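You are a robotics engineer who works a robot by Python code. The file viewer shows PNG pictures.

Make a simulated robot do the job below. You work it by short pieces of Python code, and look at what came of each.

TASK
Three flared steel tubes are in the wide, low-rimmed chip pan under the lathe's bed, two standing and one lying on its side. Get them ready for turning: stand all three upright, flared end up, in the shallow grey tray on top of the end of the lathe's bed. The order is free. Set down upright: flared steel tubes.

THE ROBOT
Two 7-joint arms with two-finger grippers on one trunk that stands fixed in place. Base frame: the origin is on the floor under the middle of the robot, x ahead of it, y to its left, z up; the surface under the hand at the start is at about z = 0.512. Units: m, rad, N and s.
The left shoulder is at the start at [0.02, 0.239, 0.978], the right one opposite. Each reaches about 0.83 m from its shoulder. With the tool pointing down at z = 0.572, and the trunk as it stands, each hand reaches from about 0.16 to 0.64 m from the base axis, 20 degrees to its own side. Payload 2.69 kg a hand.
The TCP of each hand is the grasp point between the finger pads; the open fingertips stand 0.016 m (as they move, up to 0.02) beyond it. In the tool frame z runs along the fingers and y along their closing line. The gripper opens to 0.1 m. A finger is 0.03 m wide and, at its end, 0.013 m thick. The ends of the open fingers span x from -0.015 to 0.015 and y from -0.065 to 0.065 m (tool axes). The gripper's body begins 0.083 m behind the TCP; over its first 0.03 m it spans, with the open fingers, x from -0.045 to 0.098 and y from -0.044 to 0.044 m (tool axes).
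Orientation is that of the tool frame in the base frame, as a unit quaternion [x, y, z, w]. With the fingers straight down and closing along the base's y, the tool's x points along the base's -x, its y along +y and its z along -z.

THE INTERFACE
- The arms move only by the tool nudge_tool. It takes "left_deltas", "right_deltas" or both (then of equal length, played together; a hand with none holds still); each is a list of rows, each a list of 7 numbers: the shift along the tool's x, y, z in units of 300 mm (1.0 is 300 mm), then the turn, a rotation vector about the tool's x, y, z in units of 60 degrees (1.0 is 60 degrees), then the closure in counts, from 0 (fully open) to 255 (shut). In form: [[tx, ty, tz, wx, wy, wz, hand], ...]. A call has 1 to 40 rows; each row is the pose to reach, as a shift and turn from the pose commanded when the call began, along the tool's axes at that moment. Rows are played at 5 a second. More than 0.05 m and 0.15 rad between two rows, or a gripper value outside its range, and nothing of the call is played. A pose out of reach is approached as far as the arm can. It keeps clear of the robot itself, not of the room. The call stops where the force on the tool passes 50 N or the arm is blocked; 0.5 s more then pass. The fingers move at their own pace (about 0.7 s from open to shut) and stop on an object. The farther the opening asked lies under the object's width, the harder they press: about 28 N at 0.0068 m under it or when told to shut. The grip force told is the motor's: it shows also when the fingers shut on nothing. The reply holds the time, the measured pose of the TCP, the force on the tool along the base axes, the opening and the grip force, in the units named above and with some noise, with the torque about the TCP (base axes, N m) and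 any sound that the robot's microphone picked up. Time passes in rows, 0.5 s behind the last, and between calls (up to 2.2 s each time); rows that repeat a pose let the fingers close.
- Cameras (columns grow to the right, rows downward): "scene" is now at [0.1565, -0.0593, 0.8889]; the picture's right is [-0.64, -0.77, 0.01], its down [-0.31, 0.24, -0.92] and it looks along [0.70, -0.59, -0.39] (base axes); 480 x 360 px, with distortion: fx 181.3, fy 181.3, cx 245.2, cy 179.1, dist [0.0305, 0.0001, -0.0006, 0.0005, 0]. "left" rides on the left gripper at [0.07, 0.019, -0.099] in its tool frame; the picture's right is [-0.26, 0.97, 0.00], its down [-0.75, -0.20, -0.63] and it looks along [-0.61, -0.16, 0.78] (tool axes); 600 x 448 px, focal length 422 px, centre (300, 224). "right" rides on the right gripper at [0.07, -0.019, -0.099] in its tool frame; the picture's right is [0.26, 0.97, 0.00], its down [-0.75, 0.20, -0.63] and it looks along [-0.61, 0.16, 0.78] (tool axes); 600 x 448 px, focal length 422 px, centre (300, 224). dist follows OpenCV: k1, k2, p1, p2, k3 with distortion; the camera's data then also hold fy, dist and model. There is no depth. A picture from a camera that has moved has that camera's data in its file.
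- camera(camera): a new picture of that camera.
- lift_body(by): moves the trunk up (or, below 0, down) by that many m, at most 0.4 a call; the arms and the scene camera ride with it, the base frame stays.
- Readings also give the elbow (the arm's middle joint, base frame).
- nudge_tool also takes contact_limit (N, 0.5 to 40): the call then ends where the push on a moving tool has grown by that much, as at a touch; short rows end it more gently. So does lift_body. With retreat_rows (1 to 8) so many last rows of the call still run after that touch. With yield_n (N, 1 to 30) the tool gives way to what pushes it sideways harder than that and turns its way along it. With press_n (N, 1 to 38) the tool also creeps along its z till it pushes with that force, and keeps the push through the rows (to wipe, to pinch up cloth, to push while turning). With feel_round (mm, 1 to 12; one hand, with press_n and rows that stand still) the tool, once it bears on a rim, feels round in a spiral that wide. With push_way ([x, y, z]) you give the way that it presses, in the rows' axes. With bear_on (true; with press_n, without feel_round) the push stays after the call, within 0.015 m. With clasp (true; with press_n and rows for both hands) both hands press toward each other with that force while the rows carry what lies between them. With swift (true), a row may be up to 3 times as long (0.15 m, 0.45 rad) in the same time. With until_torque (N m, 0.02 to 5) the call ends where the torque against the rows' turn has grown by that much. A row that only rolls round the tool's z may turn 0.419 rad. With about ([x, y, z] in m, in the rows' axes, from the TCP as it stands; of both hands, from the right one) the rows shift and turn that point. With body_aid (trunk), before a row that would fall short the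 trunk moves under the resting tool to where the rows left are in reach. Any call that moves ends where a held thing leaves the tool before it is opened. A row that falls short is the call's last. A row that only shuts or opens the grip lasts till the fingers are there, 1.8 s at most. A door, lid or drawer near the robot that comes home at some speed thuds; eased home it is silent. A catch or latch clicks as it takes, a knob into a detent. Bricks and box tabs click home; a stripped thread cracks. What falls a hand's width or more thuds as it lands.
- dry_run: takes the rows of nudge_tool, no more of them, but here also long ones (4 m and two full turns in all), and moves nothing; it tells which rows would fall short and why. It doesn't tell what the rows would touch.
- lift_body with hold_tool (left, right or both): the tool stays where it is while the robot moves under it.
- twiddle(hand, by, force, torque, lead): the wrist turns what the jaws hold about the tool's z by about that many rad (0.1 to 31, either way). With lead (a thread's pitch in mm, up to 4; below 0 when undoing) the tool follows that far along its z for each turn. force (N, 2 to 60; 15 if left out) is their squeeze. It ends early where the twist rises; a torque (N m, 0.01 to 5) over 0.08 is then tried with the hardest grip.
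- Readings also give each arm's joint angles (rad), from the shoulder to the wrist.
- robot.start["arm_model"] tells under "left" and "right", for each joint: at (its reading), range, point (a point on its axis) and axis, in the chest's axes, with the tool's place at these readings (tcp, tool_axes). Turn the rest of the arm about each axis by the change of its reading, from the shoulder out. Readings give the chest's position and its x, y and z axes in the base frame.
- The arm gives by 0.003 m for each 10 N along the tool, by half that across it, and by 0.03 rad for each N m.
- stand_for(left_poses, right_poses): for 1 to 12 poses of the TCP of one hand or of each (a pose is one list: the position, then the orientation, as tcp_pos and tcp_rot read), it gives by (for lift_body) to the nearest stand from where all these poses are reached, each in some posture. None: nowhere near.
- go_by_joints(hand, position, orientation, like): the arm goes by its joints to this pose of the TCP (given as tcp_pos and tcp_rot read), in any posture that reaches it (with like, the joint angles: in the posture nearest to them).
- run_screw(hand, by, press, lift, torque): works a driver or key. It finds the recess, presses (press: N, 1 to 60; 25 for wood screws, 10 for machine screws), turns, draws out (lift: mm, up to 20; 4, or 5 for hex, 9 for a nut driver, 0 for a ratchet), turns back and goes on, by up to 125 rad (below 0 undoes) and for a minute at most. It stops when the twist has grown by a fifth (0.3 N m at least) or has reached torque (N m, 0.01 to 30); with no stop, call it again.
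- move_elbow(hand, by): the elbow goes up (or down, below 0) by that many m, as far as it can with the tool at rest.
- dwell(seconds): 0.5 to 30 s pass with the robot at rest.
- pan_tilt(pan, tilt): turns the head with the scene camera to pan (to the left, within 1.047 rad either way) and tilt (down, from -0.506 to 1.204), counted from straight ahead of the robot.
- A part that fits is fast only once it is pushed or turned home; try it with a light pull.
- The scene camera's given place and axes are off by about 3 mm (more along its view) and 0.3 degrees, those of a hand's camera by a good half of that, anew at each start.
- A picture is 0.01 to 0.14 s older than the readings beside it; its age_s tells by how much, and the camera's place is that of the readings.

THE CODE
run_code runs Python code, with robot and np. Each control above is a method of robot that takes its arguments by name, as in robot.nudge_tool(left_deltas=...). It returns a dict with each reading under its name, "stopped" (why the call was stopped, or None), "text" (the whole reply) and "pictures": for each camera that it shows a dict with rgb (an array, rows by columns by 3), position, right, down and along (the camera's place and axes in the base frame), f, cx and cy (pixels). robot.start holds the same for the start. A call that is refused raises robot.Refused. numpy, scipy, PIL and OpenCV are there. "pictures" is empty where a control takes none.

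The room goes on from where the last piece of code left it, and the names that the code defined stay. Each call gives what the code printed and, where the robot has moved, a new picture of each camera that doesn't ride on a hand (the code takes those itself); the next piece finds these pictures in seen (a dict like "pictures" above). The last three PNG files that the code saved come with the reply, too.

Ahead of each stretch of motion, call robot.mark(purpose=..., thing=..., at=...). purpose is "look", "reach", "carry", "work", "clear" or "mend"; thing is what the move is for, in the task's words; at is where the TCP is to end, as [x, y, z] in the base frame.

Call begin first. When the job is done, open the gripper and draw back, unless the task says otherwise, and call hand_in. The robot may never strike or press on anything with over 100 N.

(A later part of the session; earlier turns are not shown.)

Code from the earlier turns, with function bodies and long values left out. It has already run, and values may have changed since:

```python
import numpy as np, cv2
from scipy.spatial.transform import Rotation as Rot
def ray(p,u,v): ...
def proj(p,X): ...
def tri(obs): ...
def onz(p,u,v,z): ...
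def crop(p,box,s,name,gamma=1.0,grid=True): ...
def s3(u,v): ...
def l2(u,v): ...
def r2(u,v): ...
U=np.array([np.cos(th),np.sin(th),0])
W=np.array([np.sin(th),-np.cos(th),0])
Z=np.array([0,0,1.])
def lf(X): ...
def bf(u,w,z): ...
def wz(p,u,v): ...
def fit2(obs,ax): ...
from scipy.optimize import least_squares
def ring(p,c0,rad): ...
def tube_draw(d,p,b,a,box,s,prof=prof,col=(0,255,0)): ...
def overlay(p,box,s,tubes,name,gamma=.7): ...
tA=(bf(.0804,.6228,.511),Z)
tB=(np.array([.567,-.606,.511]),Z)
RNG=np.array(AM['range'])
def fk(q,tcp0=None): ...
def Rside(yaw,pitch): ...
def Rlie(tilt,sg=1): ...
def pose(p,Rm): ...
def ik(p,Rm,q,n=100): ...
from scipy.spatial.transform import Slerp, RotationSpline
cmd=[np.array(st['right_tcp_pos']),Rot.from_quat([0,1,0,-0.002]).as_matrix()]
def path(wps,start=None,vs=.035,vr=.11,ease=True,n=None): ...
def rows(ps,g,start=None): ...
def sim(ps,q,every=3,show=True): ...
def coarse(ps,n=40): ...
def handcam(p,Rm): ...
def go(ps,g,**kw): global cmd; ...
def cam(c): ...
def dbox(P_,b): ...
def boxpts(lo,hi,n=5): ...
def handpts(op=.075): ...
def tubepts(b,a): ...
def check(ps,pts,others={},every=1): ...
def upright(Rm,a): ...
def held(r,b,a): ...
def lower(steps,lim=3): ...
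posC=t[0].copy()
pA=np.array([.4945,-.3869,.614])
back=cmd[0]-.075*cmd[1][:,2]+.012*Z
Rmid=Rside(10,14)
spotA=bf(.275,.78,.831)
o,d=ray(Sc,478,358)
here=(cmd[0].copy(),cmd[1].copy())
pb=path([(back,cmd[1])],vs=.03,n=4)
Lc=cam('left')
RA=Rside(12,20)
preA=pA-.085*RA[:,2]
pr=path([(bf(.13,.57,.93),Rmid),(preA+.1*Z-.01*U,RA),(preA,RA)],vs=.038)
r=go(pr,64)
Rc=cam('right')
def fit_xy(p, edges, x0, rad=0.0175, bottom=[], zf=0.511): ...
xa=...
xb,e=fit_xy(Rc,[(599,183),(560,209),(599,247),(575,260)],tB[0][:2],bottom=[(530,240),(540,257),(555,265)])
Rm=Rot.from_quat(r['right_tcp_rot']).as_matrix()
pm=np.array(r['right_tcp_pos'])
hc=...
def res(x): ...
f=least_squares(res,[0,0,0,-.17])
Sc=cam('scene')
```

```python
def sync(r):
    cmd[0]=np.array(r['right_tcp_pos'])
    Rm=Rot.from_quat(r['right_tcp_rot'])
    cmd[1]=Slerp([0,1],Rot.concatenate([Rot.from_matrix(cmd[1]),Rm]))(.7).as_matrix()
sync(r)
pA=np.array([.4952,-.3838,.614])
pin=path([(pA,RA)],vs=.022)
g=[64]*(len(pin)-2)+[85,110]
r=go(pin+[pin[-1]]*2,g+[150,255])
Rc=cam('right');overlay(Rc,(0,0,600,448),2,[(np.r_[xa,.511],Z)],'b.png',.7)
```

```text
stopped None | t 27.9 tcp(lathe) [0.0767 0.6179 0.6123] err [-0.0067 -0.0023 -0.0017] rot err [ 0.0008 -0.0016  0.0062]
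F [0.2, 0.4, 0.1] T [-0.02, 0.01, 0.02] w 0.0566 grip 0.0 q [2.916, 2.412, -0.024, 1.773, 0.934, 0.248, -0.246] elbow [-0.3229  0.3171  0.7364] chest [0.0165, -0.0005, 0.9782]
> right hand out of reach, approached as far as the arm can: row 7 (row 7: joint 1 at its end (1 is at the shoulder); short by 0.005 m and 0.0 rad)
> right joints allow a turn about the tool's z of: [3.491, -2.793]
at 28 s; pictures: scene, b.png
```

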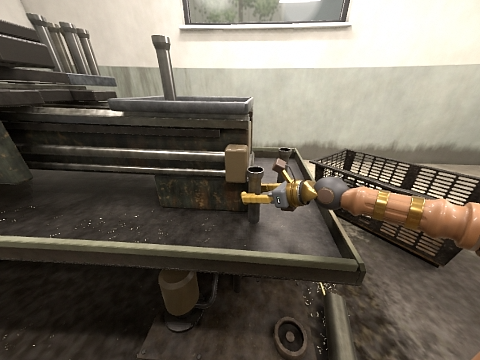

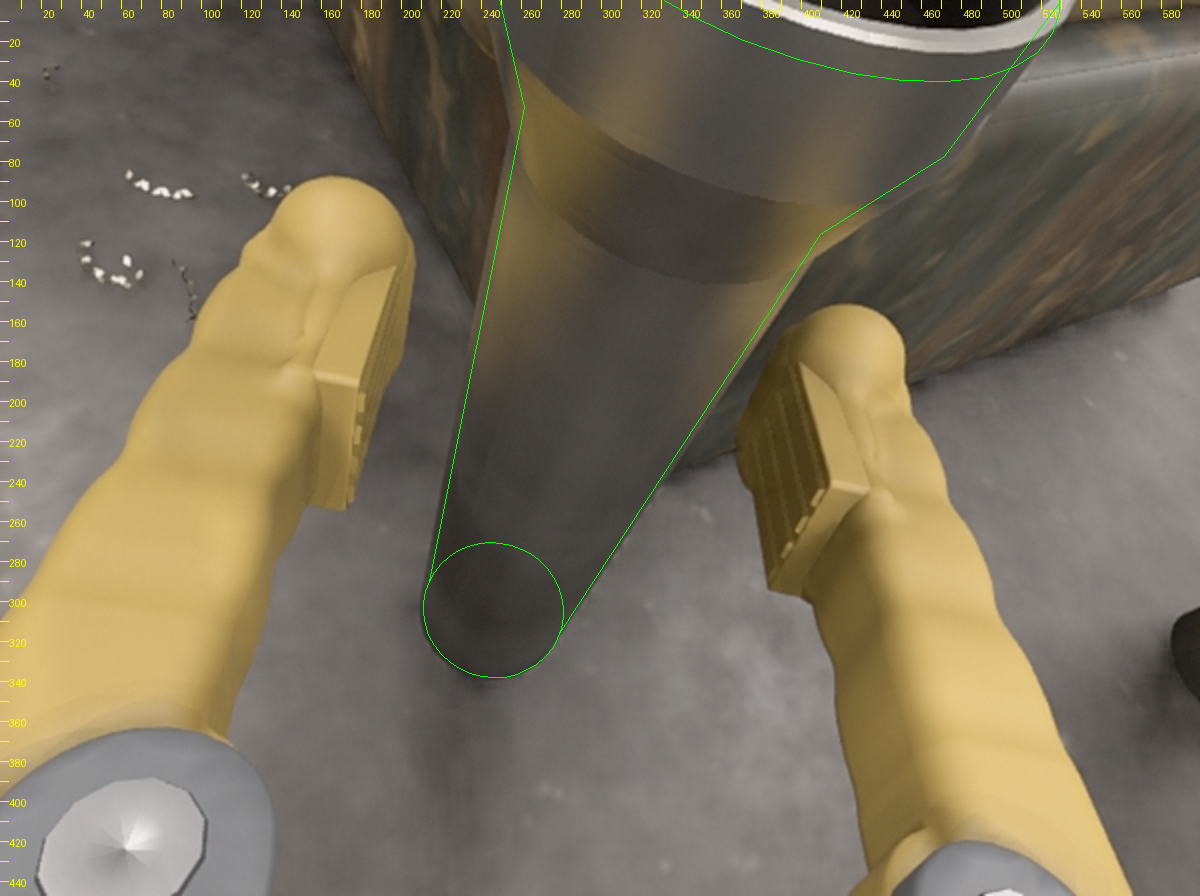

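```python
sync(r)
print(robot.dry_run(right_deltas=[[0,0,0,0,0,0,110]])['text'])
for yaw,pit,dz in((12,20,0),(12,23,0),(12,25,0.003),(9,20,0),(9,23,0),(6,24,0),(15,20,0),(12,17,0)):
    ps=path([(pA+dz*Z,Rside(yaw,pit))],n=3)
    qq=sim(ps,np.array(r['right_joint angles']),show=False)
    print(yaw,pit,dz,np.round(qq,2),robot.dry_run(right_deltas=rows(ps,110))['text'])
```

```text
every row is in reach
12 20 0 [ 2.94  2.44 -0.02  1.77  0.91  0.27 -0.24] right hand would fall short: row 2, 3 (row 2: joint 1 at its end (1 is at the shoulder); short by 0.006 m and 0.017 rad; another posture of the arm reaches the last pose; with body_aid the robot looks for a place from which the rows are in reach)
12 23 0 [ 2.95  2.45  0.01  1.79  0.87  0.37 -0.21] right hand would fall short: row 2, 3 (row 2: joint 1 at its end (1 is at the shoulder); short by 0.006 m and 0.035 rad; another posture of the arm reaches the last pose; with body_aid the robot looks for a place from which the rows are in reach)
12 25 0.003 [ 2.95  2.46  0.03  1.81  0.84  0.44 -0.19] right hand would fall short: row 2, 3 (row 2: joint 1 at its end (1 is at the shoulder); short by 0.007 m and 0.052 rad; another posture of the arm reaches the last pose; with body_aid the robot looks for a place from which the rows are in reach)
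9 20 0 [ 2.93  2.54  0.05  1.79  0.8   0.34 -0.22] right hand would fall short: row 2, 3 (row 2: joint 1 at its end (1 is at the shoulder); short by 0.005 m and 0.035 rad; another posture of the arm reaches the last pose; with body_aid the robot looks for a place from which the rows are in reach)
9 23 0 [ 2.95  2.55  0.07  1.81  0.76  0.43 -0.19] right hand would fall short: row 2, 3 (row 2: joint 1 at its end (1 is at the shoulder); short by 0.006 m and 0.052 rad; another posture of the arm reaches the last pose; with body_aid the robot looks for a place from which the rows are in reach)
6 24 0 [2.95 2.52 0.02 1.84 0.54 0.44 0.09] right hand would fall short: row 2, 3 (row 2: joint 1 at its end (1 is at the shoulder); short by 0.006 m and 0.087 rad; another posture of the arm reaches the last pose; with body_aid the robot looks for a place from which the rows are in reach)
15 20 0 [ 2.95  2.31 -0.12  1.74  1.04  0.18 -0.27] right hand would fall short: row 2, 3 (row 2: joint 1 at its end (1 is at the shoulder); short by 0.006 m and 0.017 rad; another posture of the arm reaches the last pose; with body_aid the robot looks for a place from which the rows are in reach)
12 17 0 [ 2.93  2.41 -0.06  1.74  0.96  0.16 -0.27] right hand would fall short: row 2, 3 (row 2: joint 1 at its end (1 is at the shoulder); short by 0.005 m and 0.035 rad; another posture of the arm reaches the last pose; with body_aid the robot looks for a place from which the rows are in reach)
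at 28 s; pictures: scene
```

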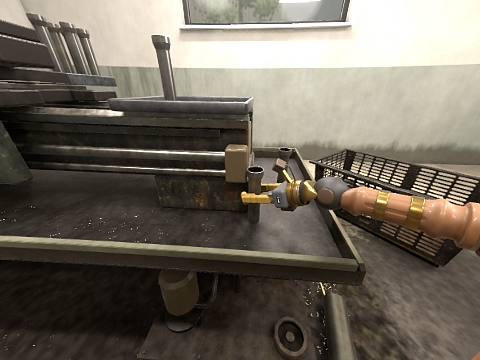

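```python
for u,v in((179,191),(197,135),(173,252)):
    o,d=ray(hc,u,v);print('pad',o+d*(-.0283-.0018-o[1])/d[1])
def nullwalk(p,Rm,q,sg,n=14,stp=.2):
    q,_=ik(p,Rm,q);prev=None
    for i in range(n):
        x,Rt,pts,axs=fk(q);J=np.vstack([np.cross(axs,x-pts).T,axs.T]);nv=np.linalg.svd(J)[2][-1]
        if prev is None:
            dz=fk(q+1e-3*nv)[2][3][2]-pts[3][2];nv*=np.sign(dz)*sg
        elif nv@prev<0:nv=-nv
        prev=nv;print(np.round(q,2),'elbow',np.round(lf(pts[3]),3))
        q,e=ik(p,Rm,np.clip(q+stp*nv,RNG[:,0],RNG[:,1]))
        if e>1e-3:break
nullwalk(pA,RA,np.array(r['right_joint angles']),1,n=20)
```

```text
pad [ 0.0137 -0.0301 -0.0232]
pad [ 0.0179 -0.0301 -0.0052]
pad [-0.0056 -0.0301 -0.0225]
[ 2.94  2.44 -0.02  1.77  0.91  0.27 -0.24] elbow [-0.306  0.328  0.732]
[ 2.94  2.38 -0.07  1.77  0.81  0.23 -0.1 ] elbow [-0.312  0.338  0.742]
[ 2.94  2.34 -0.11  1.77  0.7   0.2   0.06] elbow [-0.315  0.346  0.75 ]
[ 2.95  2.31 -0.14  1.77  0.57  0.18  0.21] elbow [-0.318  0.353  0.757]
[ 2.96  2.28 -0.17  1.77  0.45  0.16  0.35] elbow [-0.32   0.358  0.762]
[ 2.96  2.26 -0.2   1.77  0.32  0.15  0.5 ] elbow [-0.322  0.363  0.767]
[ 2.97  2.25 -0.21  1.77  0.25  0.15  0.58] elbow [-0.322  0.365  0.769]
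[ 2.97  2.25 -0.21  1.77  0.25  0.15  0.59] elbow [-0.322  0.365  0.77 ]
[ 2.97  2.25 -0.21  1.77  0.25  0.15  0.59] elbow [-0.322  0.365  0.77 ]
[ 2.97  2.25 -0.21  1.77  0.25  0.15  0.59] elbow [-0.322  0.365  0.77 ]
[ 2.97  2.25 -0.21  1.77  0.25  0.15  0.59] elbow [-0.322  0.365  0.77 ]
[ 2.97  2.25 -0.21  1.77  0.25  0.15  0.59] elbow [-0.322  0.365  0.77 ]
[ 2.97  2.25 -0.21  1.77  0.25  0.15  0.59] elbow [-0.322  0.365  0.77 ]
[ 2.97  2.25 -0.21  1.77  0.25  0.15  0.59] elbow [-0.322  0.365  0.77 ]
[ 2.97  2.25 -0.21  1.77  0.25  0.15  0.59] elbow [-0.322  0.365  0.77 ]
[ 2.97  2.25 -0.21  1.77  0.25  0.15  0.59] elbow [-0.322  0.365  0.77 ]
[ 2.97  2.25 -0.21  1.77  0.25  0.15  0.59] elbow [-0.322  0.365  0.77 ]
[ 2.97  2.25 -0.21  1.77  0.25  0.15  0.59] elbow [-0.322  0.365  0.77 ]
[ 2.97  2.25 -0.21  1.77  0.25  0.15  0.59] elbow [-0.322  0.365  0.77 ]
[ 2.97  2.25 -0.21  1.77  0.25  0.15  0.59] elbow [-0.322  0.365  0.77 ]
at 28 s; pictures: none, as the robot has not moved
```

```python
def ikq(p,Rm,q,pref,wt):
    def res(x):
        xx,Rt,_,_=fk(x);return np.r_[(xx-p)*100,Rot.from_matrix(Rm@Rt.T).as_rotvec()*30,(x-pref)*wt]
    f=least_squares(res,np.clip(q,RNG[:,0]+.051,RNG[:,1]-.051),bounds=(RNG[:,0]+.05,RNG[:,1]-.05));return f.x,np.linalg.norm(f.fun[:6])/100
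qn=np.array(r['right_joint angles'])
print(fk(qn)[0],r['right_tcp_pos'])
for dz in (0,.01,.03,.06,.1):
    qq,e=ikq(pA+dz*Z,RA,qn,np.zeros(7),np.array([.05,0,0,0,0,0,0]));print(dz,np.round(qq,3),round(e,4))
for dz in (0.005,.01,.015,.03):
    ps=path([(pA+dz*Z,RA)],n=3)
    print(dz,robot.dry_run(right_deltas=rows(ps,110))['text'])
pB=np.array([.5625,-.598,.614])
rng=np.random.default_rng(0)
for dz in (0,.06,.1):
  for yaw,pit in((-25,20),(-25,30)):
    print('B',dz,yaw,pit);sols=[]
    for k in range(12):
        qs=rng.uniform(RNG[:,0]*.8,RNG[:,1]*.8);qq,e=ikq(pB+dz*Z,Rside(yaw,pit),qs,qs,.001)
        if e<.001:sols.append(qq)
    for qq in sorted(sols,key=lambda a:a[0])[:7]:print('  ',np.round(qq,2),np.round(lf(fk(qq)[2][3])-[0,0,dz],2))
```

```text
[ 0.4903 -0.3865  0.6139] [0.4885, -0.3861, 0.6123]
0 [ 2.917  2.447 -0.     1.782  0.924  0.278 -0.267] 0.0046
0.01 [ 2.917  2.424 -0.     1.807  0.87   0.291 -0.187] 0.0031
0.03 [ 2.917  2.375 -0.     1.857  0.775  0.316 -0.038] 0.0007
0.06 [ 2.908  2.284 -0.     1.933  0.65   0.347  0.183] 0.0
0.1 [ 2.894  2.135 -0.     2.023  0.51   0.377  0.475] 0.0
0.005 right hand would fall short: row 2, 3 (row 2: joint 1 at its end (1 is at the shoulder); short by 0.007 m and 0.0 rad; another posture of the arm reaches the last pose; with body_aid the robot looks for a place from which the rows are in reach)
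0.01 right hand would fall short: row 2, 3 (row 2: joint 1 at its end (1 is at the shoulder); short by 0.008 m and 0.0 rad; another posture of the arm reaches the last pose; with body_aid the robot looks for a place from which the rows are in reach)
0.015 right hand would fall short: row 2, 3 (row 2: joint 1 at its end (1 is at the shoulder); short by 0.011 m and 0.0 rad; another posture of the arm reaches the last pose; with body_aid the robot looks for a place from which the rows are in reach)
0.03 right hand would fall short: row 2, 3 (row 2: joint 1 at its end (1 is at the shoulder); short by 0.01 m and 0.0 rad; another posture of the arm reaches the last pose; with body_aid the robot looks for a place from which the rows are in reach)
B 0 -25 20
   [ 0.32  1.01  2.52  1.27 -0.45  0.45  1.74] [-0.27  0.44  0.81]
   [ 0.33  0.23 -2.5   1.27  0.49  0.49 -0.54] [-0.12  0.34  0.69]
   [ 0.96  1.15  1.46  1.27 -0.52  0.62  2.35] [-0.25  0.49  0.88]
   [ 1.08  1.14  1.28  1.27  2.63 -0.65 -0.71] [-0.24  0.49  0.89]
   [ 1.51  0.97  0.5   1.27  2.71 -0.79 -0.32] [-0.18  0.52  0.94]
   [ 1.52  0.33 -0.49  1.27 -0.06  0.97 -2.58] [-0.01  0.49  0.93]
   [ 1.61  0.6  -0.12  1.27 -0.24  0.92 -2.95] [-0.08  0.51  0.96]
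B 0 -25 30
   [ 0.71  1.17  1.94  1.3  -0.04  0.48  1.69] [-0.27  0.47  0.87]
   [ 1.01  1.18  1.51  1.3  -0.12  0.49  1.96] [-0.25  0.49  0.89]
   [ 1.07 -0.05 -1.41  1.29  0.02  0.87 -1.52] [0.05 0.4  0.81]
   [ 1.22  1.17  1.19  1.3  -0.18  0.5   2.15] [-0.24  0.5   0.91]
   [ 1.45  1.11  0.83  1.29 -0.23  0.53  2.39] [-0.22  0.51  0.94]
   [ 1.7   0.85  0.21  1.29 -0.31  0.62  2.94] [-0.15  0.52  0.97]
   [ 1.71  0.62 -0.13  1.29 -0.31  0.69 -2.95] [-0.09  0.52  0.98]
B 0.06 -25 20
   [ 0.33  1.15  2.52  1.45 -0.21  0.54  1.59] [-0.29  0.45  0.79]
   [ 0.33  1.15  2.52  1.45 -0.21  0.54  1.59] [-0.29  0.45  0.79]
   [ 0.33  0.25 -2.52  1.45  0.36  0.66 -0.36] [-0.12  0.35  0.63]
   [ 0.53  0.05 -2.21  1.45 -2.78 -0.77  2.35] [-0.05  0.35  0.65]
   [ 0.94  1.27  1.64  1.45 -0.33  0.61  2.06] [-0.28  0.48  0.85]
   [ 1.03  1.27  1.53  1.45  2.81 -0.62 -1.04] [-0.28  0.48  0.85]
   [ 1.49  1.22  0.91  1.45  2.77 -0.68 -0.78] [-0.25  0.5   0.89]
B 0.06 -25 30
   [ 0.4   0.27 -2.52  1.45  0.25  0.9  -0.3 ] [-0.11  0.37  0.64]
   [ 0.4   0.27 -2.52  1.45  0.25  0.9  -0.3 ] [-0.11  0.37  0.64]
   [0.4  1.17 2.52 1.45 0.25 0.59 1.18] [-0.29  0.46  0.8 ]
   [1.14 1.29 1.49 1.45 0.1  0.53 1.72] [-0.28  0.49  0.87]
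   [ 1.42 -0.02 -1.13  1.45 -0.21  0.93 -1.78] [0.07 0.43 0.85]
   [ 1.6   1.23  0.87  1.45 -0.01  0.53  2.04] [-0.26  0.5   0.9 ]
   [ 1.64  0.14 -0.81  1.45 -0.29  0.86 -2.14] [0.04 0.47 0.91]
B 0.1 -25 20
   [ 0.36  0.26 -2.52  1.54  0.32  0.78 -0.31] [-0.12  0.36  0.6 ]
   [ 0.84  1.33  1.87  1.54 -0.17  0.61  1.84] [-0.3   0.47  0.81]
   [ 1.38 -0.07 -1.2   1.54  0.02  1.03 -1.82] [0.08 0.42 0.8 ]
   [ 1.8   1.23  0.63  1.54 -0.28  0.67  2.33] [-0.26  0.5   0.88]
   [ 1.86  1.2   0.53  1.54 -0.29  0.69  2.39] [-0.25  0.5   0.89]
B 0.1 -25 30
   [ 0.59  1.29  2.3   1.53 -2.81 -0.62 -1.89] [-0.3   0.47  0.8 ]
   [1.08 1.35 1.68 1.53 0.27 0.58 1.49] [-0.29  0.48  0.83]
   [ 1.19 -0.11 -1.54  1.53 -0.17  1.04 -1.35] [0.08 0.4  0.75]
   [1.26 1.35 1.46 1.53 0.25 0.57 1.57] [-0.29  0.48  0.84]
   [1.61 1.32 1.03 1.53 0.19 0.55 1.74] [-0.28  0.49  0.86]
   [ 1.71  0.09 -0.89  1.53 -0.36  0.88 -2.05] [0.05 0.46 0.9 ]
   [ 1.73  0.1  -0.87  1.53 -0.36  0.87 -2.08] [0.05 0.46 0.9 ]
at 28 s; pictures: scene
```

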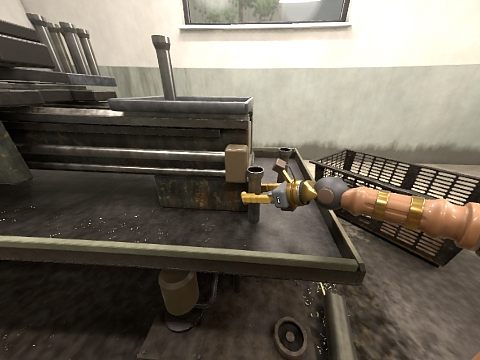

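```python
for u,v in((437,245),(424,188),(394,232),(403,297)):
    o,d=ray(hc,u,v);print('pad',o+d*(.0373-.0018-o[1])/d[1])
wr=cmd[0]-.205*cmd[1][:,2]
for pit in (18,17,16,15):
  for bk in (0,.001):
    Rn=Rside(12.2,pit);pn=wr+.205*Rn[:,2]-bk*np.array([1,0,0])
    ps=path([(pn,Rn)],n=2)
    print(pit,bk,pn,'tube in tool',Rn.T@np.r_[pA[:2]-pn[:2],0],robot.dry_run(right_deltas=rows(ps,110))['text'][:130])
Rn=Rside(12.2,16.5);pn=wr+.205*Rn[:,2]
check([(pn,Rn)],handpts(.056));check([(pn,Rn)],handpts(.033))
RpA=Rside(-5,16.5);pAp=spotA+Z*(pn[2]-.511)
pc=path([(pn+.012*Z-.012*W-.012*U,Rn),(pn+.09*Z-.065*W-.035*U,Rn),(bf(.09,.56,.98),Rside(4,16.5)),(bf(.23,.735,.998),RpA),(pAp+.018*Z,RpA)],start=(pn,Rn),vs=.036)
sim(pc,qn,2)
print(robot.dry_run(right_deltas=rows(path([(pn,Rn)],n=2)+pc,110))['text'])
```

```text
pad [ 0.0085  0.0355 -0.0161]
pad [0.012  0.0355 0.0054]
pad [-0.009   0.0355  0.0092]
pad [-0.0132  0.0355 -0.0156]
18 0 [ 0.4907 -0.3858  0.6188] tube in tool [ 0.0015 -0.001   0.0046] every row is in reach
18 0.001 [ 0.4897 -0.3858  0.6188] tube in tool [ 0.0018 -0.0008  0.0055] every row is in reach
17 0 [ 0.4918 -0.3856  0.6222] tube in tool [ 0.0011 -0.001   0.0036] every row is in reach
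17 0.001 [ 0.4908 -0.3856  0.6222] tube in tool [ 0.0014 -0.0008  0.0045] every row is in reach
16 0 [ 0.4928 -0.3854  0.6257] tube in tool [ 0.0007 -0.001   0.0026] every row is in reach
16 0.001 [ 0.4918 -0.3854  0.6257] tube in tool [ 0.001  -0.0008  0.0035] every row is in reach
15 0 [ 0.4937 -0.3852  0.6291] tube in tool [ 0.0005 -0.001   0.0017] every row is in reach
15 0.001 [ 0.4927 -0.3852  0.6291] tube in tool [ 0.0007 -0.0008  0.0026] every row is in reach
0 [0.08  0.62  0.624] {'bed': 0.018, 'foot': 0.012, 'block': 0.006}
0 [0.08  0.62  0.624] {'bed': 0.01, 'foot': 0.01, 'block': 0.005}
0 [0.08 0.62 0.63] q [ 2.88  2.4  -0.01  1.81  0.95  0.18 -0.25] el [-0.32  0.33  0.74] wr [-0.09  0.51  0.69] 
2 [0.05 0.59 0.66] q [ 2.72  2.45  0.17  2.    0.89  0.29 -0.21] el [-0.34  0.29  0.74] wr [-0.11  0.48  0.72] 
4 [0.05 0.55 0.72] q [ 2.64  2.54  0.33  2.25  0.81  0.5  -0.11] el [-0.35  0.26  0.74] wr [-0.12  0.45  0.78] 
6 [0.05 0.55 0.79] q [2.74 2.52 0.4  2.41 0.7  0.75 0.1 ] el [-0.34  0.28  0.73] wr [-0.11  0.44  0.85] 
8 [0.06 0.55 0.86] q [2.84 2.29 0.42 2.47 0.68 0.87 0.4 ] el [-0.34  0.35  0.78] wr [-0.1   0.44  0.91] ERR 0.011
10 [0.07 0.55 0.92] q [2.97 1.98 0.43 2.47 0.74 0.95 0.7 ] el [-0.35  0.41  0.86] wr [-0.08  0.45  0.98] ERR 0.018
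12 [0.1  0.57 0.98] q [2.97 1.56 0.45 2.46 0.69 0.96 1.15] el [-0.35  0.45  0.99] wr [-0.05  0.44  1.04] 
14 [0.14 0.62 0.99] q [2.8  1.21 0.46 2.24 0.56 0.78 1.5 ] el [-0.3   0.46  1.09] wr [-0.    0.48  1.05] 
16 [0.18 0.67 1.  ] q [2.59 1.02 0.55 1.98 0.54 0.67 1.62] el [-0.24  0.47  1.12] wr [0.04 0.53 1.05] 
18 [0.22 0.73 1.  ] q [2.42 0.84 0.62 1.7  0.57 0.58 1.68] el [-0.18  0.48  1.13] wr [0.09 0.58 1.06] 
20 [0.26 0.77 0.98] q [2.24 0.71 0.67 1.44 0.56 0.47 1.72] el [-0.12  0.49  1.11] wr [0.13 0.62 1.03] 
22 [0.28 0.78 0.96] q [2.16 0.68 0.69 1.34 0.54 0.44 1.74] el [-0.11  0.49  1.1 ] wr [0.15 0.63 1.02] 
every row is in reach
at 28 s; pictures: scene
```

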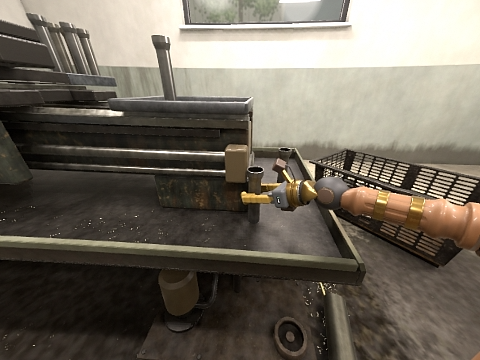

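```python
Rn=Rside(12.45,16.5);pn=wr+.205*Rn[:,2]
ps=path([(pn,Rn)],n=2)
ps=ps+[ps[-1]]*2;g=[110,120,150,255]
d=robot.dry_run(right_deltas=rows(ps,g))['text'];print(d)
if d.startswith('every'):
    robot.mark(purpose='reach',thing='near standing flared steel tube',at=list(map(float,pn)))
    r=go(ps,g)
    Rc=cam('right');overlay(Rc,(0,0,600,448),2,[(np.r_[xa,.511],Z)],'b.png',.7)
    Sc=cam('scene');overlay(Sc,(200,120,380,240),7,[(np.r_[xa,.511],Z)],'a.png')
```

```text
every row is in reach
stopped None | t 29.9 tcp(lathe) [0.0811 0.6201 0.6261] err [0.0011 0.     0.0021] rot err [-0.0001  0.0018  0.0004]
F [1.0, 0.2, 0.5] T [-0.04, -0.06, -0.04] w 0.0305 grip 26.6 q [2.916, 2.466, 0.024, 1.777, 1.087, 0.25, -0.445] elbow [-0.3151  0.3075  0.7271] chest [0.0169, -0.0002, 0.9788]
> right joints allow a turn about the tool's z of: [3.491, -2.443]
at 30 s; pictures: scene, b.png, a.png
```

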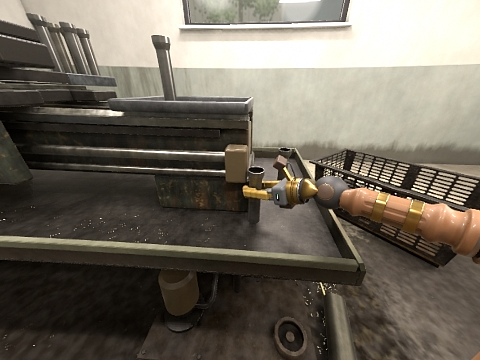

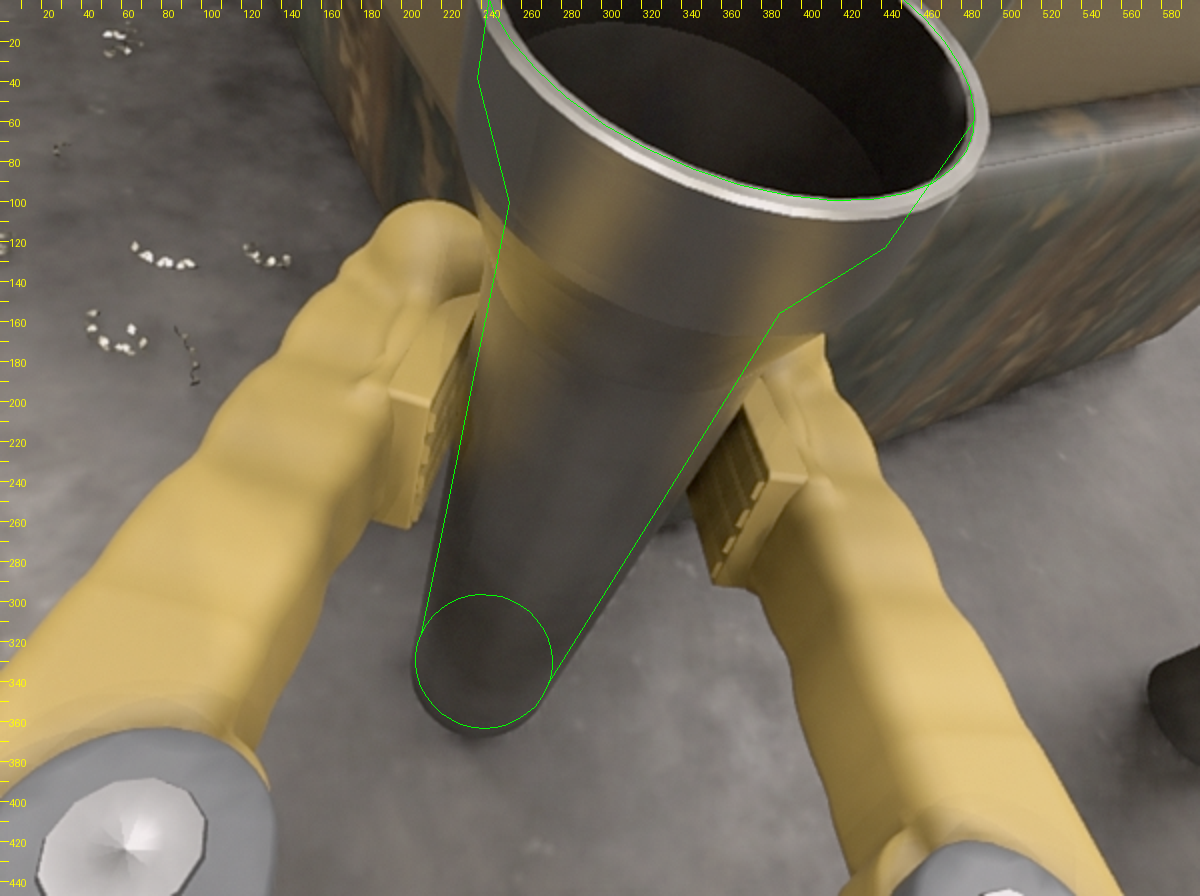

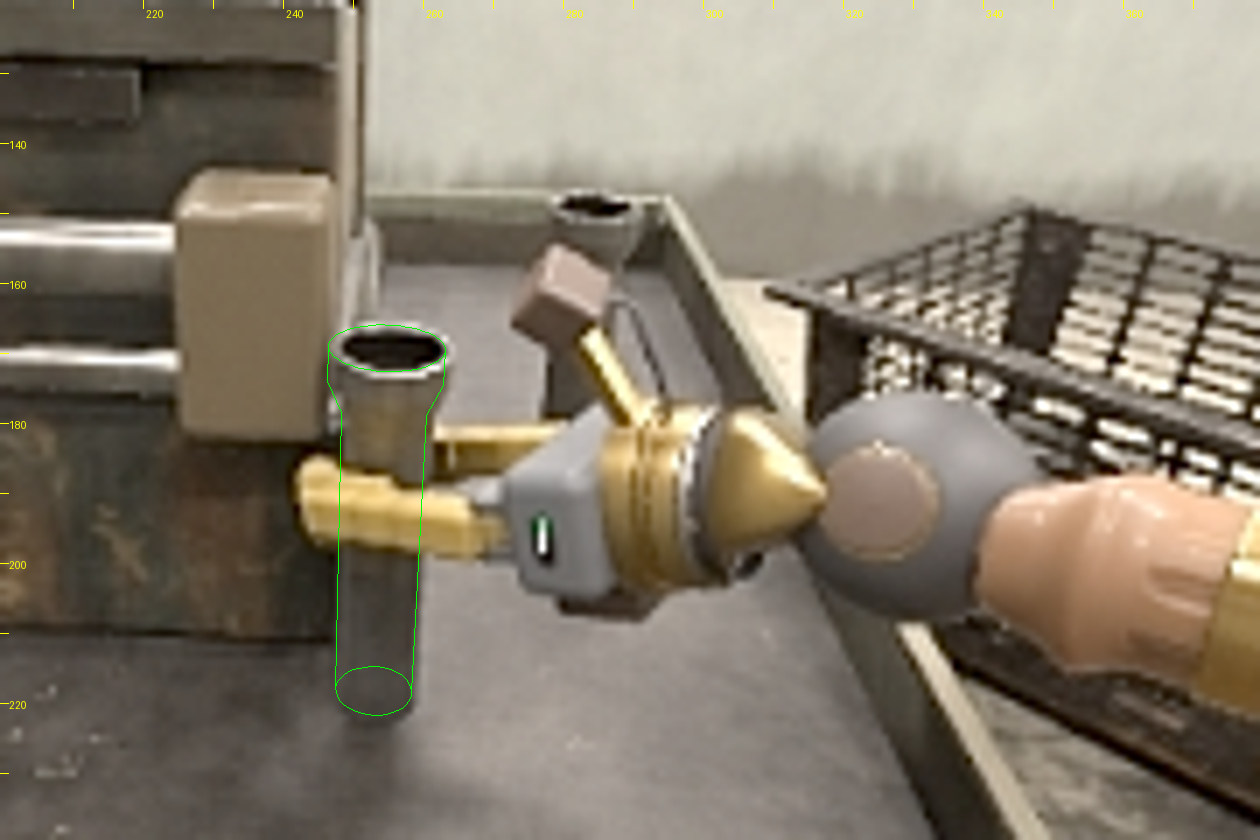

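```python
sync(r)
pm=cmd[0].copy();Rm_=Rot.from_quat(r['right_tcp_rot']).as_matrix()
bA=Rm_.T@(np.array([.4935,-.3845,.511])-pm);aA=Rm_.T@Z
RpA=upright(Rside(-10,16.5),aA);spotA=bf(.275,.772,.831);pAp=spotA-RpA@bA
pc=path([(pm+.012*Z-.012*W-.014*U,cmd[1]),(pm+.08*Z-.05*W-.05*U,cmd[1]),(bf(.06,.575,.985),upright(Rside(2,16.5),aA)),(bf(.225,.725,1.0),RpA),(pAp+.016*Z,RpA)],vs=.036)
print(len(pc));check(pc,np.vstack([handpts(.033),tubepts(bA,aA)]),{'C':(posC,.83,1.005)})
check([(pAp,RpA)],handpts(.075),{'C':(posC,.83,1.005)})
sim(pc,np.array(r['right_joint angles']),2)
print(robot.dry_run(right_deltas=rows(pc+[(pAp-.005*Z,RpA)],255))['text'])
```

```text
23
0 [0.076 0.616 0.63 ] {'bed': 0.004, 'foot': 0.016, 'floor': 0.004, 'block': 0.002}
1 [0.064 0.605 0.642] {'bed': 0.017, 'foot': 0.031, 'floor': 0.016, 'block': 0.017}
2 [0.048 0.589 0.662] {'bed': 0.04, 'foot': 0.058, 'floor': 0.036, 'block': 0.039}
3 [0.034 0.573 0.69 ] {'bed': 0.06, 'floor': 0.064, 'block': 0.058}
4 [0.032 0.57  0.723] {'bed': 0.064, 'block': 0.064}
5 [0.033 0.569 0.758] {'bed': 0.063, 'block': 0.066}
6 [0.035 0.569 0.792] {'bed': 0.062, 'block': 0.065}
7 [0.037 0.569 0.827] {'bed': 0.063, 'block': 0.063}
8 [0.04  0.569 0.861] {'bed': 0.064, 'block': 0.06}
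9 [0.043 0.569 0.895] {'bed': 0.062, 'block': 0.067}
10 [0.047 0.57  0.929] {'bed': 0.058, 'trF': 0.07, 'trR': 0.07}
11 [0.053 0.572 0.963] {'bed': 0.057, 'trF': 0.065, 'trR': 0.065}
12 [0.068 0.581 0.988] {'bed': 0.058, 'trF': 0.051, 'trR': 0.051}
13 [0.094 0.604 0.993] {'bed': 0.05, 'trF': 0.027, 'trR': 0.027}
14 [0.119 0.627 0.995] {'bed': 0.052, 'trF': 0.025, 'trR': 0.025}
15 [0.145 0.65  0.997] {'bed': 0.054, 'trF': 0.027, 'trR': 0.028}
16 [0.17  0.674 0.998] {'bed': 0.055, 'trF': 0.028, 'trR': 0.042}
17 [0.195 0.697 0.999] {'bed': 0.056, 'trF': 0.032, 'trR': 0.063}
18 [0.22 0.72 1.  ] {'bed': 0.057, 'trF': 0.047}
19 [0.244 0.743 0.992] {'bed': 0.049, 'trF': 0.063, 'C': 0.062}
20 [0.262 0.759 0.976] {'bed': 0.033, 'C': 0.041}
21 [0.271 0.769 0.966] {'bed': 0.022, 'C': 0.03}
22 [0.275 0.772 0.962] {'bed': 0.019, 'C': 0.027}
0 [0.275 0.772 0.946] {'C': 0.011}
0 [0.08 0.62 0.63] q [ 2.88  2.46  0.05  1.81  1.08  0.25 -0.44] el [-0.31  0.31  0.73] wr [-0.09  0.51  0.69] 
2 [0.05 0.59 0.66] q [ 2.72  2.49  0.21  2.    1.02  0.33 -0.36] el [-0.34  0.28  0.74] wr [-0.12  0.48  0.72] 
4 [0.03 0.57 0.72] q [ 2.65  2.54  0.39  2.21  0.94  0.52 -0.23] el [-0.35  0.26  0.74] wr [-0.13  0.46  0.78] 
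6 [0.04 0.57 0.79] q [2.73 2.52 0.49 2.37 0.83 0.75 0.  ] el [-0.34  0.28  0.74] wr [-0.13  0.46  0.85] 
8 [0.04 0.57 0.86] q [2.88 2.43 0.54 2.47 0.81 0.98 0.2 ] el [-0.33  0.33  0.75] wr [-0.12  0.45  0.92] 
10 [0.05 0.57 0.93] q [2.96 2.15 0.57 2.5  0.81 1.07 0.52] el [-0.34  0.39  0.81] wr [-0.1   0.45  0.99] 
12 [0.07 0.58 0.99] q [2.96 1.72 0.56 2.45 0.78 1.05 0.96] el [-0.35  0.44  0.94] wr [-0.07  0.44  1.05] 
14 [0.12 0.63 1.  ] q [2.84 1.25 0.44 2.25 0.59 0.85 1.46] el [-0.31  0.45  1.08] wr [-0.01  0.48  1.05] 
16 [0.17 0.67 1.  ] q [2.6  1.01 0.55 2.01 0.55 0.77 1.65] el [-0.24  0.47  1.12] wr [0.05 0.52 1.06] 
18 [0.22 0.72 1.  ] q [2.42 0.81 0.62 1.73 0.6  0.71 1.72] el [-0.17  0.48  1.14] wr [0.11 0.56 1.06] 
20 [0.26 0.76 0.98] q [2.25 0.68 0.67 1.48 0.59 0.61 1.76] el [-0.12  0.49  1.12] wr [0.15 0.6  1.03] 
22 [0.27 0.77 0.96] q [2.18 0.65 0.68 1.39 0.57 0.57 1.78] el [-0.1   0.49  1.11] wr [0.16 0.61 1.02] 
every row is in reach
at 30 s; pictures: scene
```

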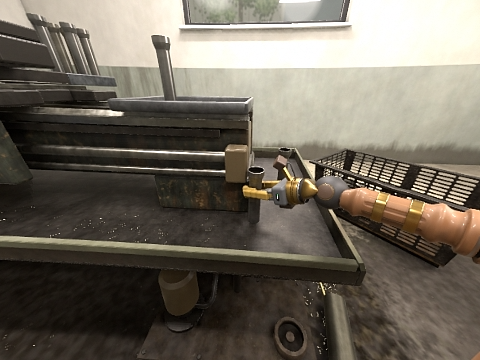

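```python
spotA=bf(.271,.772,.831);pAp=spotA-RpA@bA
pc=path([(pm+.012*Z-.012*W-.014*U,cmd[1]),(pm+.08*Z-.05*W-.05*U,cmd[1]),(bf(.06,.575,.985),upright(Rside(2,16.5),aA)),(bf(.222,.725,1.0),RpA),(pAp+.014*Z,RpA)],vs=.035)
d=robot.dry_run(right_deltas=rows(pc,255))['text'];print(d)
if d.startswith('every'):
    robot.mark(purpose='carry',thing='near standing flared steel tube',at=list(map(float,pAp)))
    r=go(pc,255)
    Rc=cam('right');Sc=cam('scene');Lc=cam('left')
    t=held(r,bA,aA);print(lf(t[0]),t[1])
    overlay(Rc,(0,0,600,448),2,[t,(posC,Z)],'b.png',1)
    overlay(Sc,(100,10,280,130),6,[t,(posC,Z)],'a.png',.8)
    overlay(Lc,(0,200,360,448),3,[t,(posC,Z)],'c.png',.9)
```

```text
every row is in reach
stopped stopped in row 11 (right hand): the held thing left the tool; the commanded pose is now the measured one | t 32.4 tcp(lathe) [0.0373 0.5685 0.8434] err [-0.309  -0.0192 -0.1167] rot err [-0.0002  0.0004  0.3118]
F [-0.2, 0.7, -0.1] T [-0.02, 0.0, -0.02] w 0.0004 grip 26.8 q [2.644, 2.236, 0.545, 2.45, 0.684, 0.737, 0.433] elbow [-0.3854  0.3225  0.8024] chest [0.0163, 0.0, 0.9779]
> right joints allow a turn about the tool's z of: [2.967, -4.538]
> stopped in row 11 (right hand): the held thing left the tool; the commanded pose is now the measured one
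[0.0375 0.5686 0.7283] [0.0004 0.0003 1.    ]
at 32 s; pictures: scene, b.png, a.png, c.png
```

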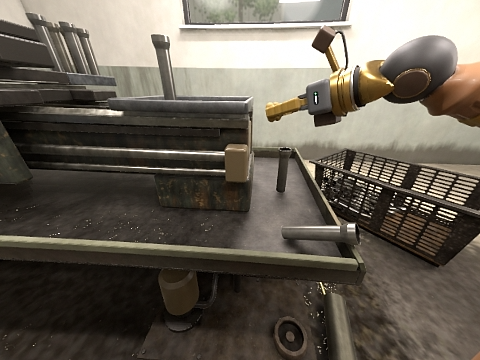

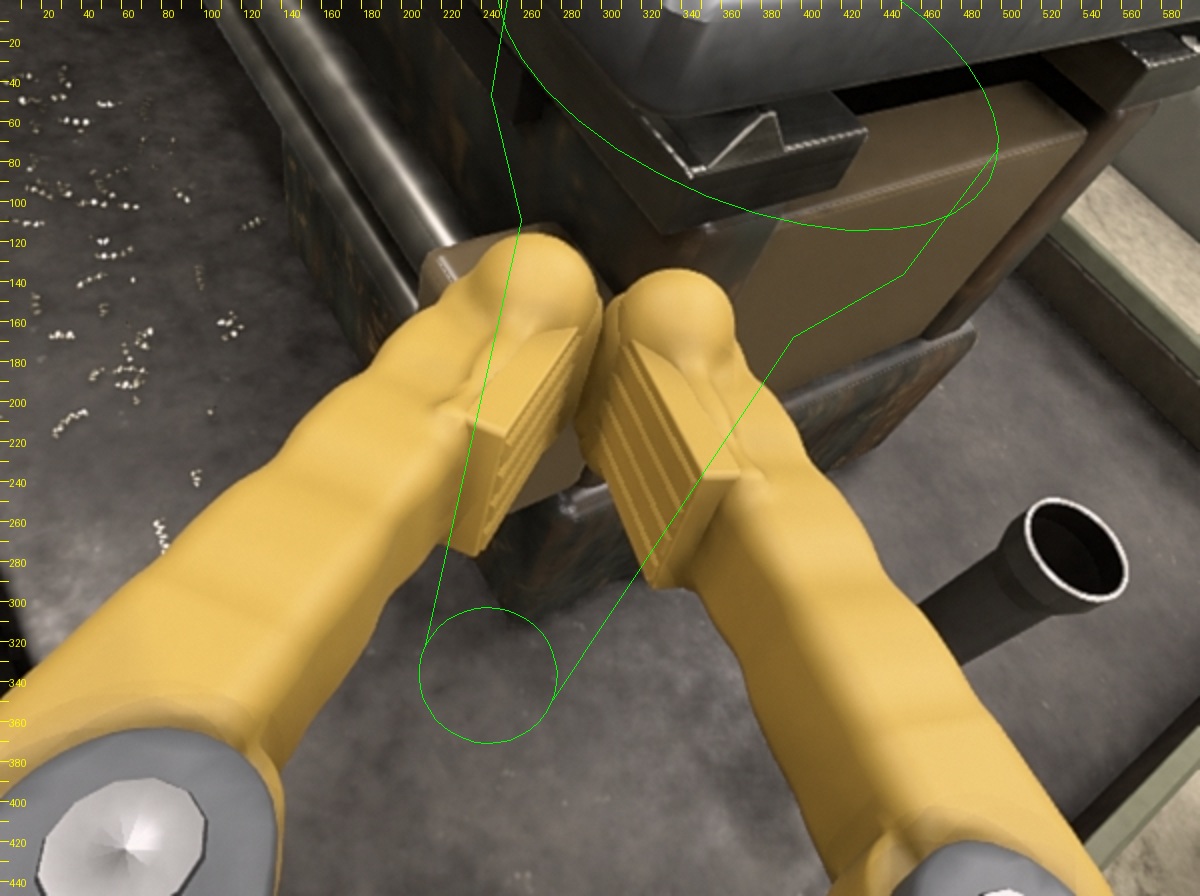

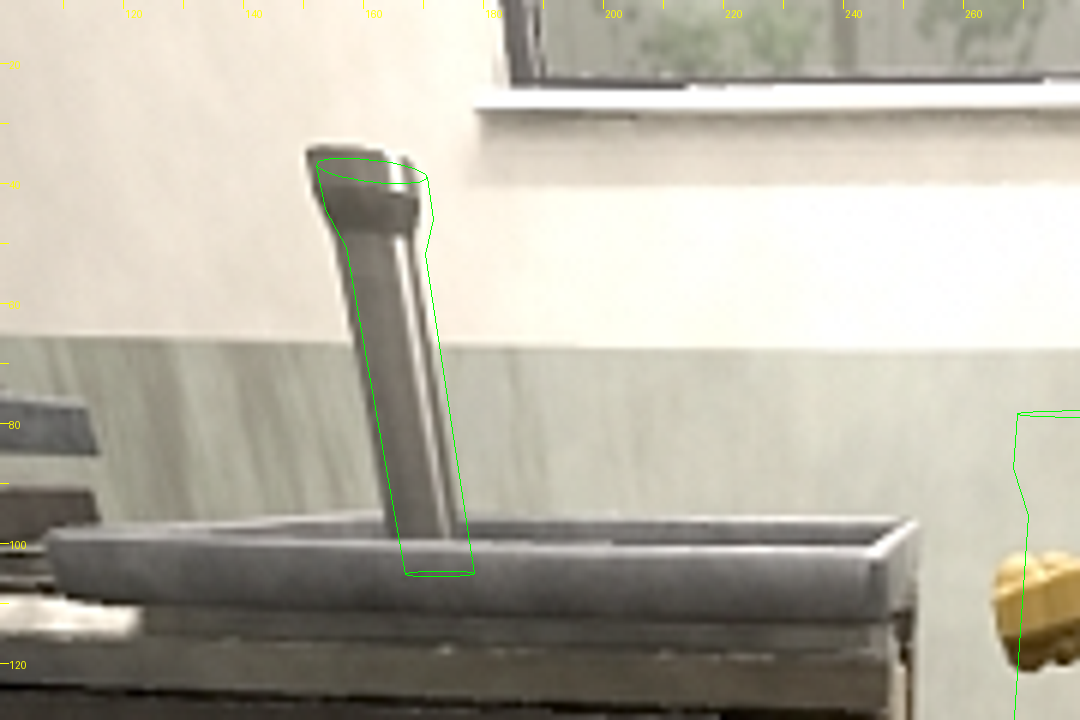

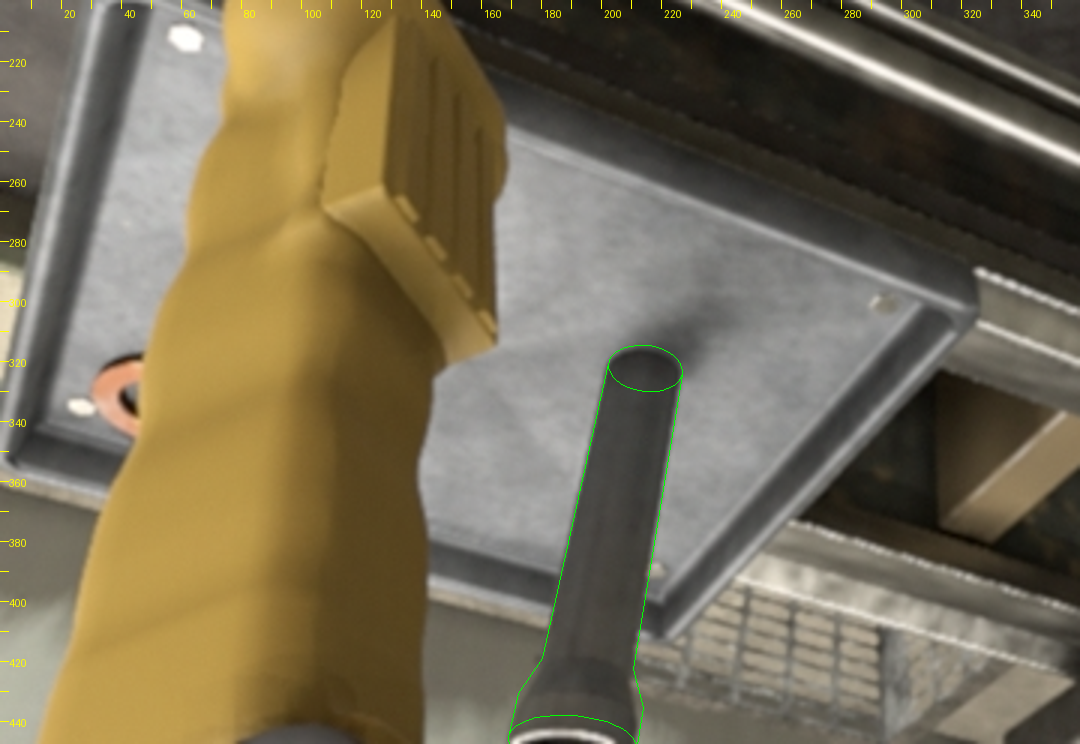

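```python
print(r['text'])
S1=cam('scene');
crop(seen['scene'],(250,130,400,280),7,'a.png',.7)
crop(S1,(250,130,400,280),7,'b.png',.7)
Lc=cam('left');crop(Lc,(0,0,600,448),2,'c.png',.8)
```

```text
clock: 32.4
left_tcp_pos: [0.4274, -0.0665, 1.1121]
left_tcp_rot: [-0.001, 1.0, 0.002, -0.001]
left_force: [0.1, -0.3, 0.7]
left_ft_torque: [0.02, 0.0, 0.01]
left_gripper_width: 0.1
left_finger_force: 0.1
left_joint angles: [2.297, -0.194, 1.592, 0.709, 2.15, 2.0, -2.103]
left_elbow: [0.2503, 0.149, 1.186]
right_tcp_pos: [0.4257, -0.3786, 0.8434]
right_tcp_rot: [0.8, 0.055, 0.596, -0.041]
right_force: [-0.2, 0.7, -0.1]
right_ft_torque: [-0.02, 0.0, -0.02]
right_gripper_width: 0.0004
right_finger_force: 26.8
right_joint angles: [2.644, 2.236, 0.545, 2.45, 0.684, 0.737, 0.433]
right_elbow: [-0.048, -0.5002, 0.8024]
right joints allow a turn about the tool's z of: [2.967, -4.538]
trunk travel left (down, up): [-0.205, 0.485]
chest position: [0.0163, 0.0, 0.9779]
chest axes: [[0.9999, 0.0, -0.0171], [0.0, 1.0, 0.0003], [0.0171, -0.0003, 0.9999]]
head pan, tilt: [-0.698, 0.45]
stopped in row 11 (right hand): the held thing left the tool; the commanded pose is now the measured one
at 32 s; pictures: a.png, b.png, c.png
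```

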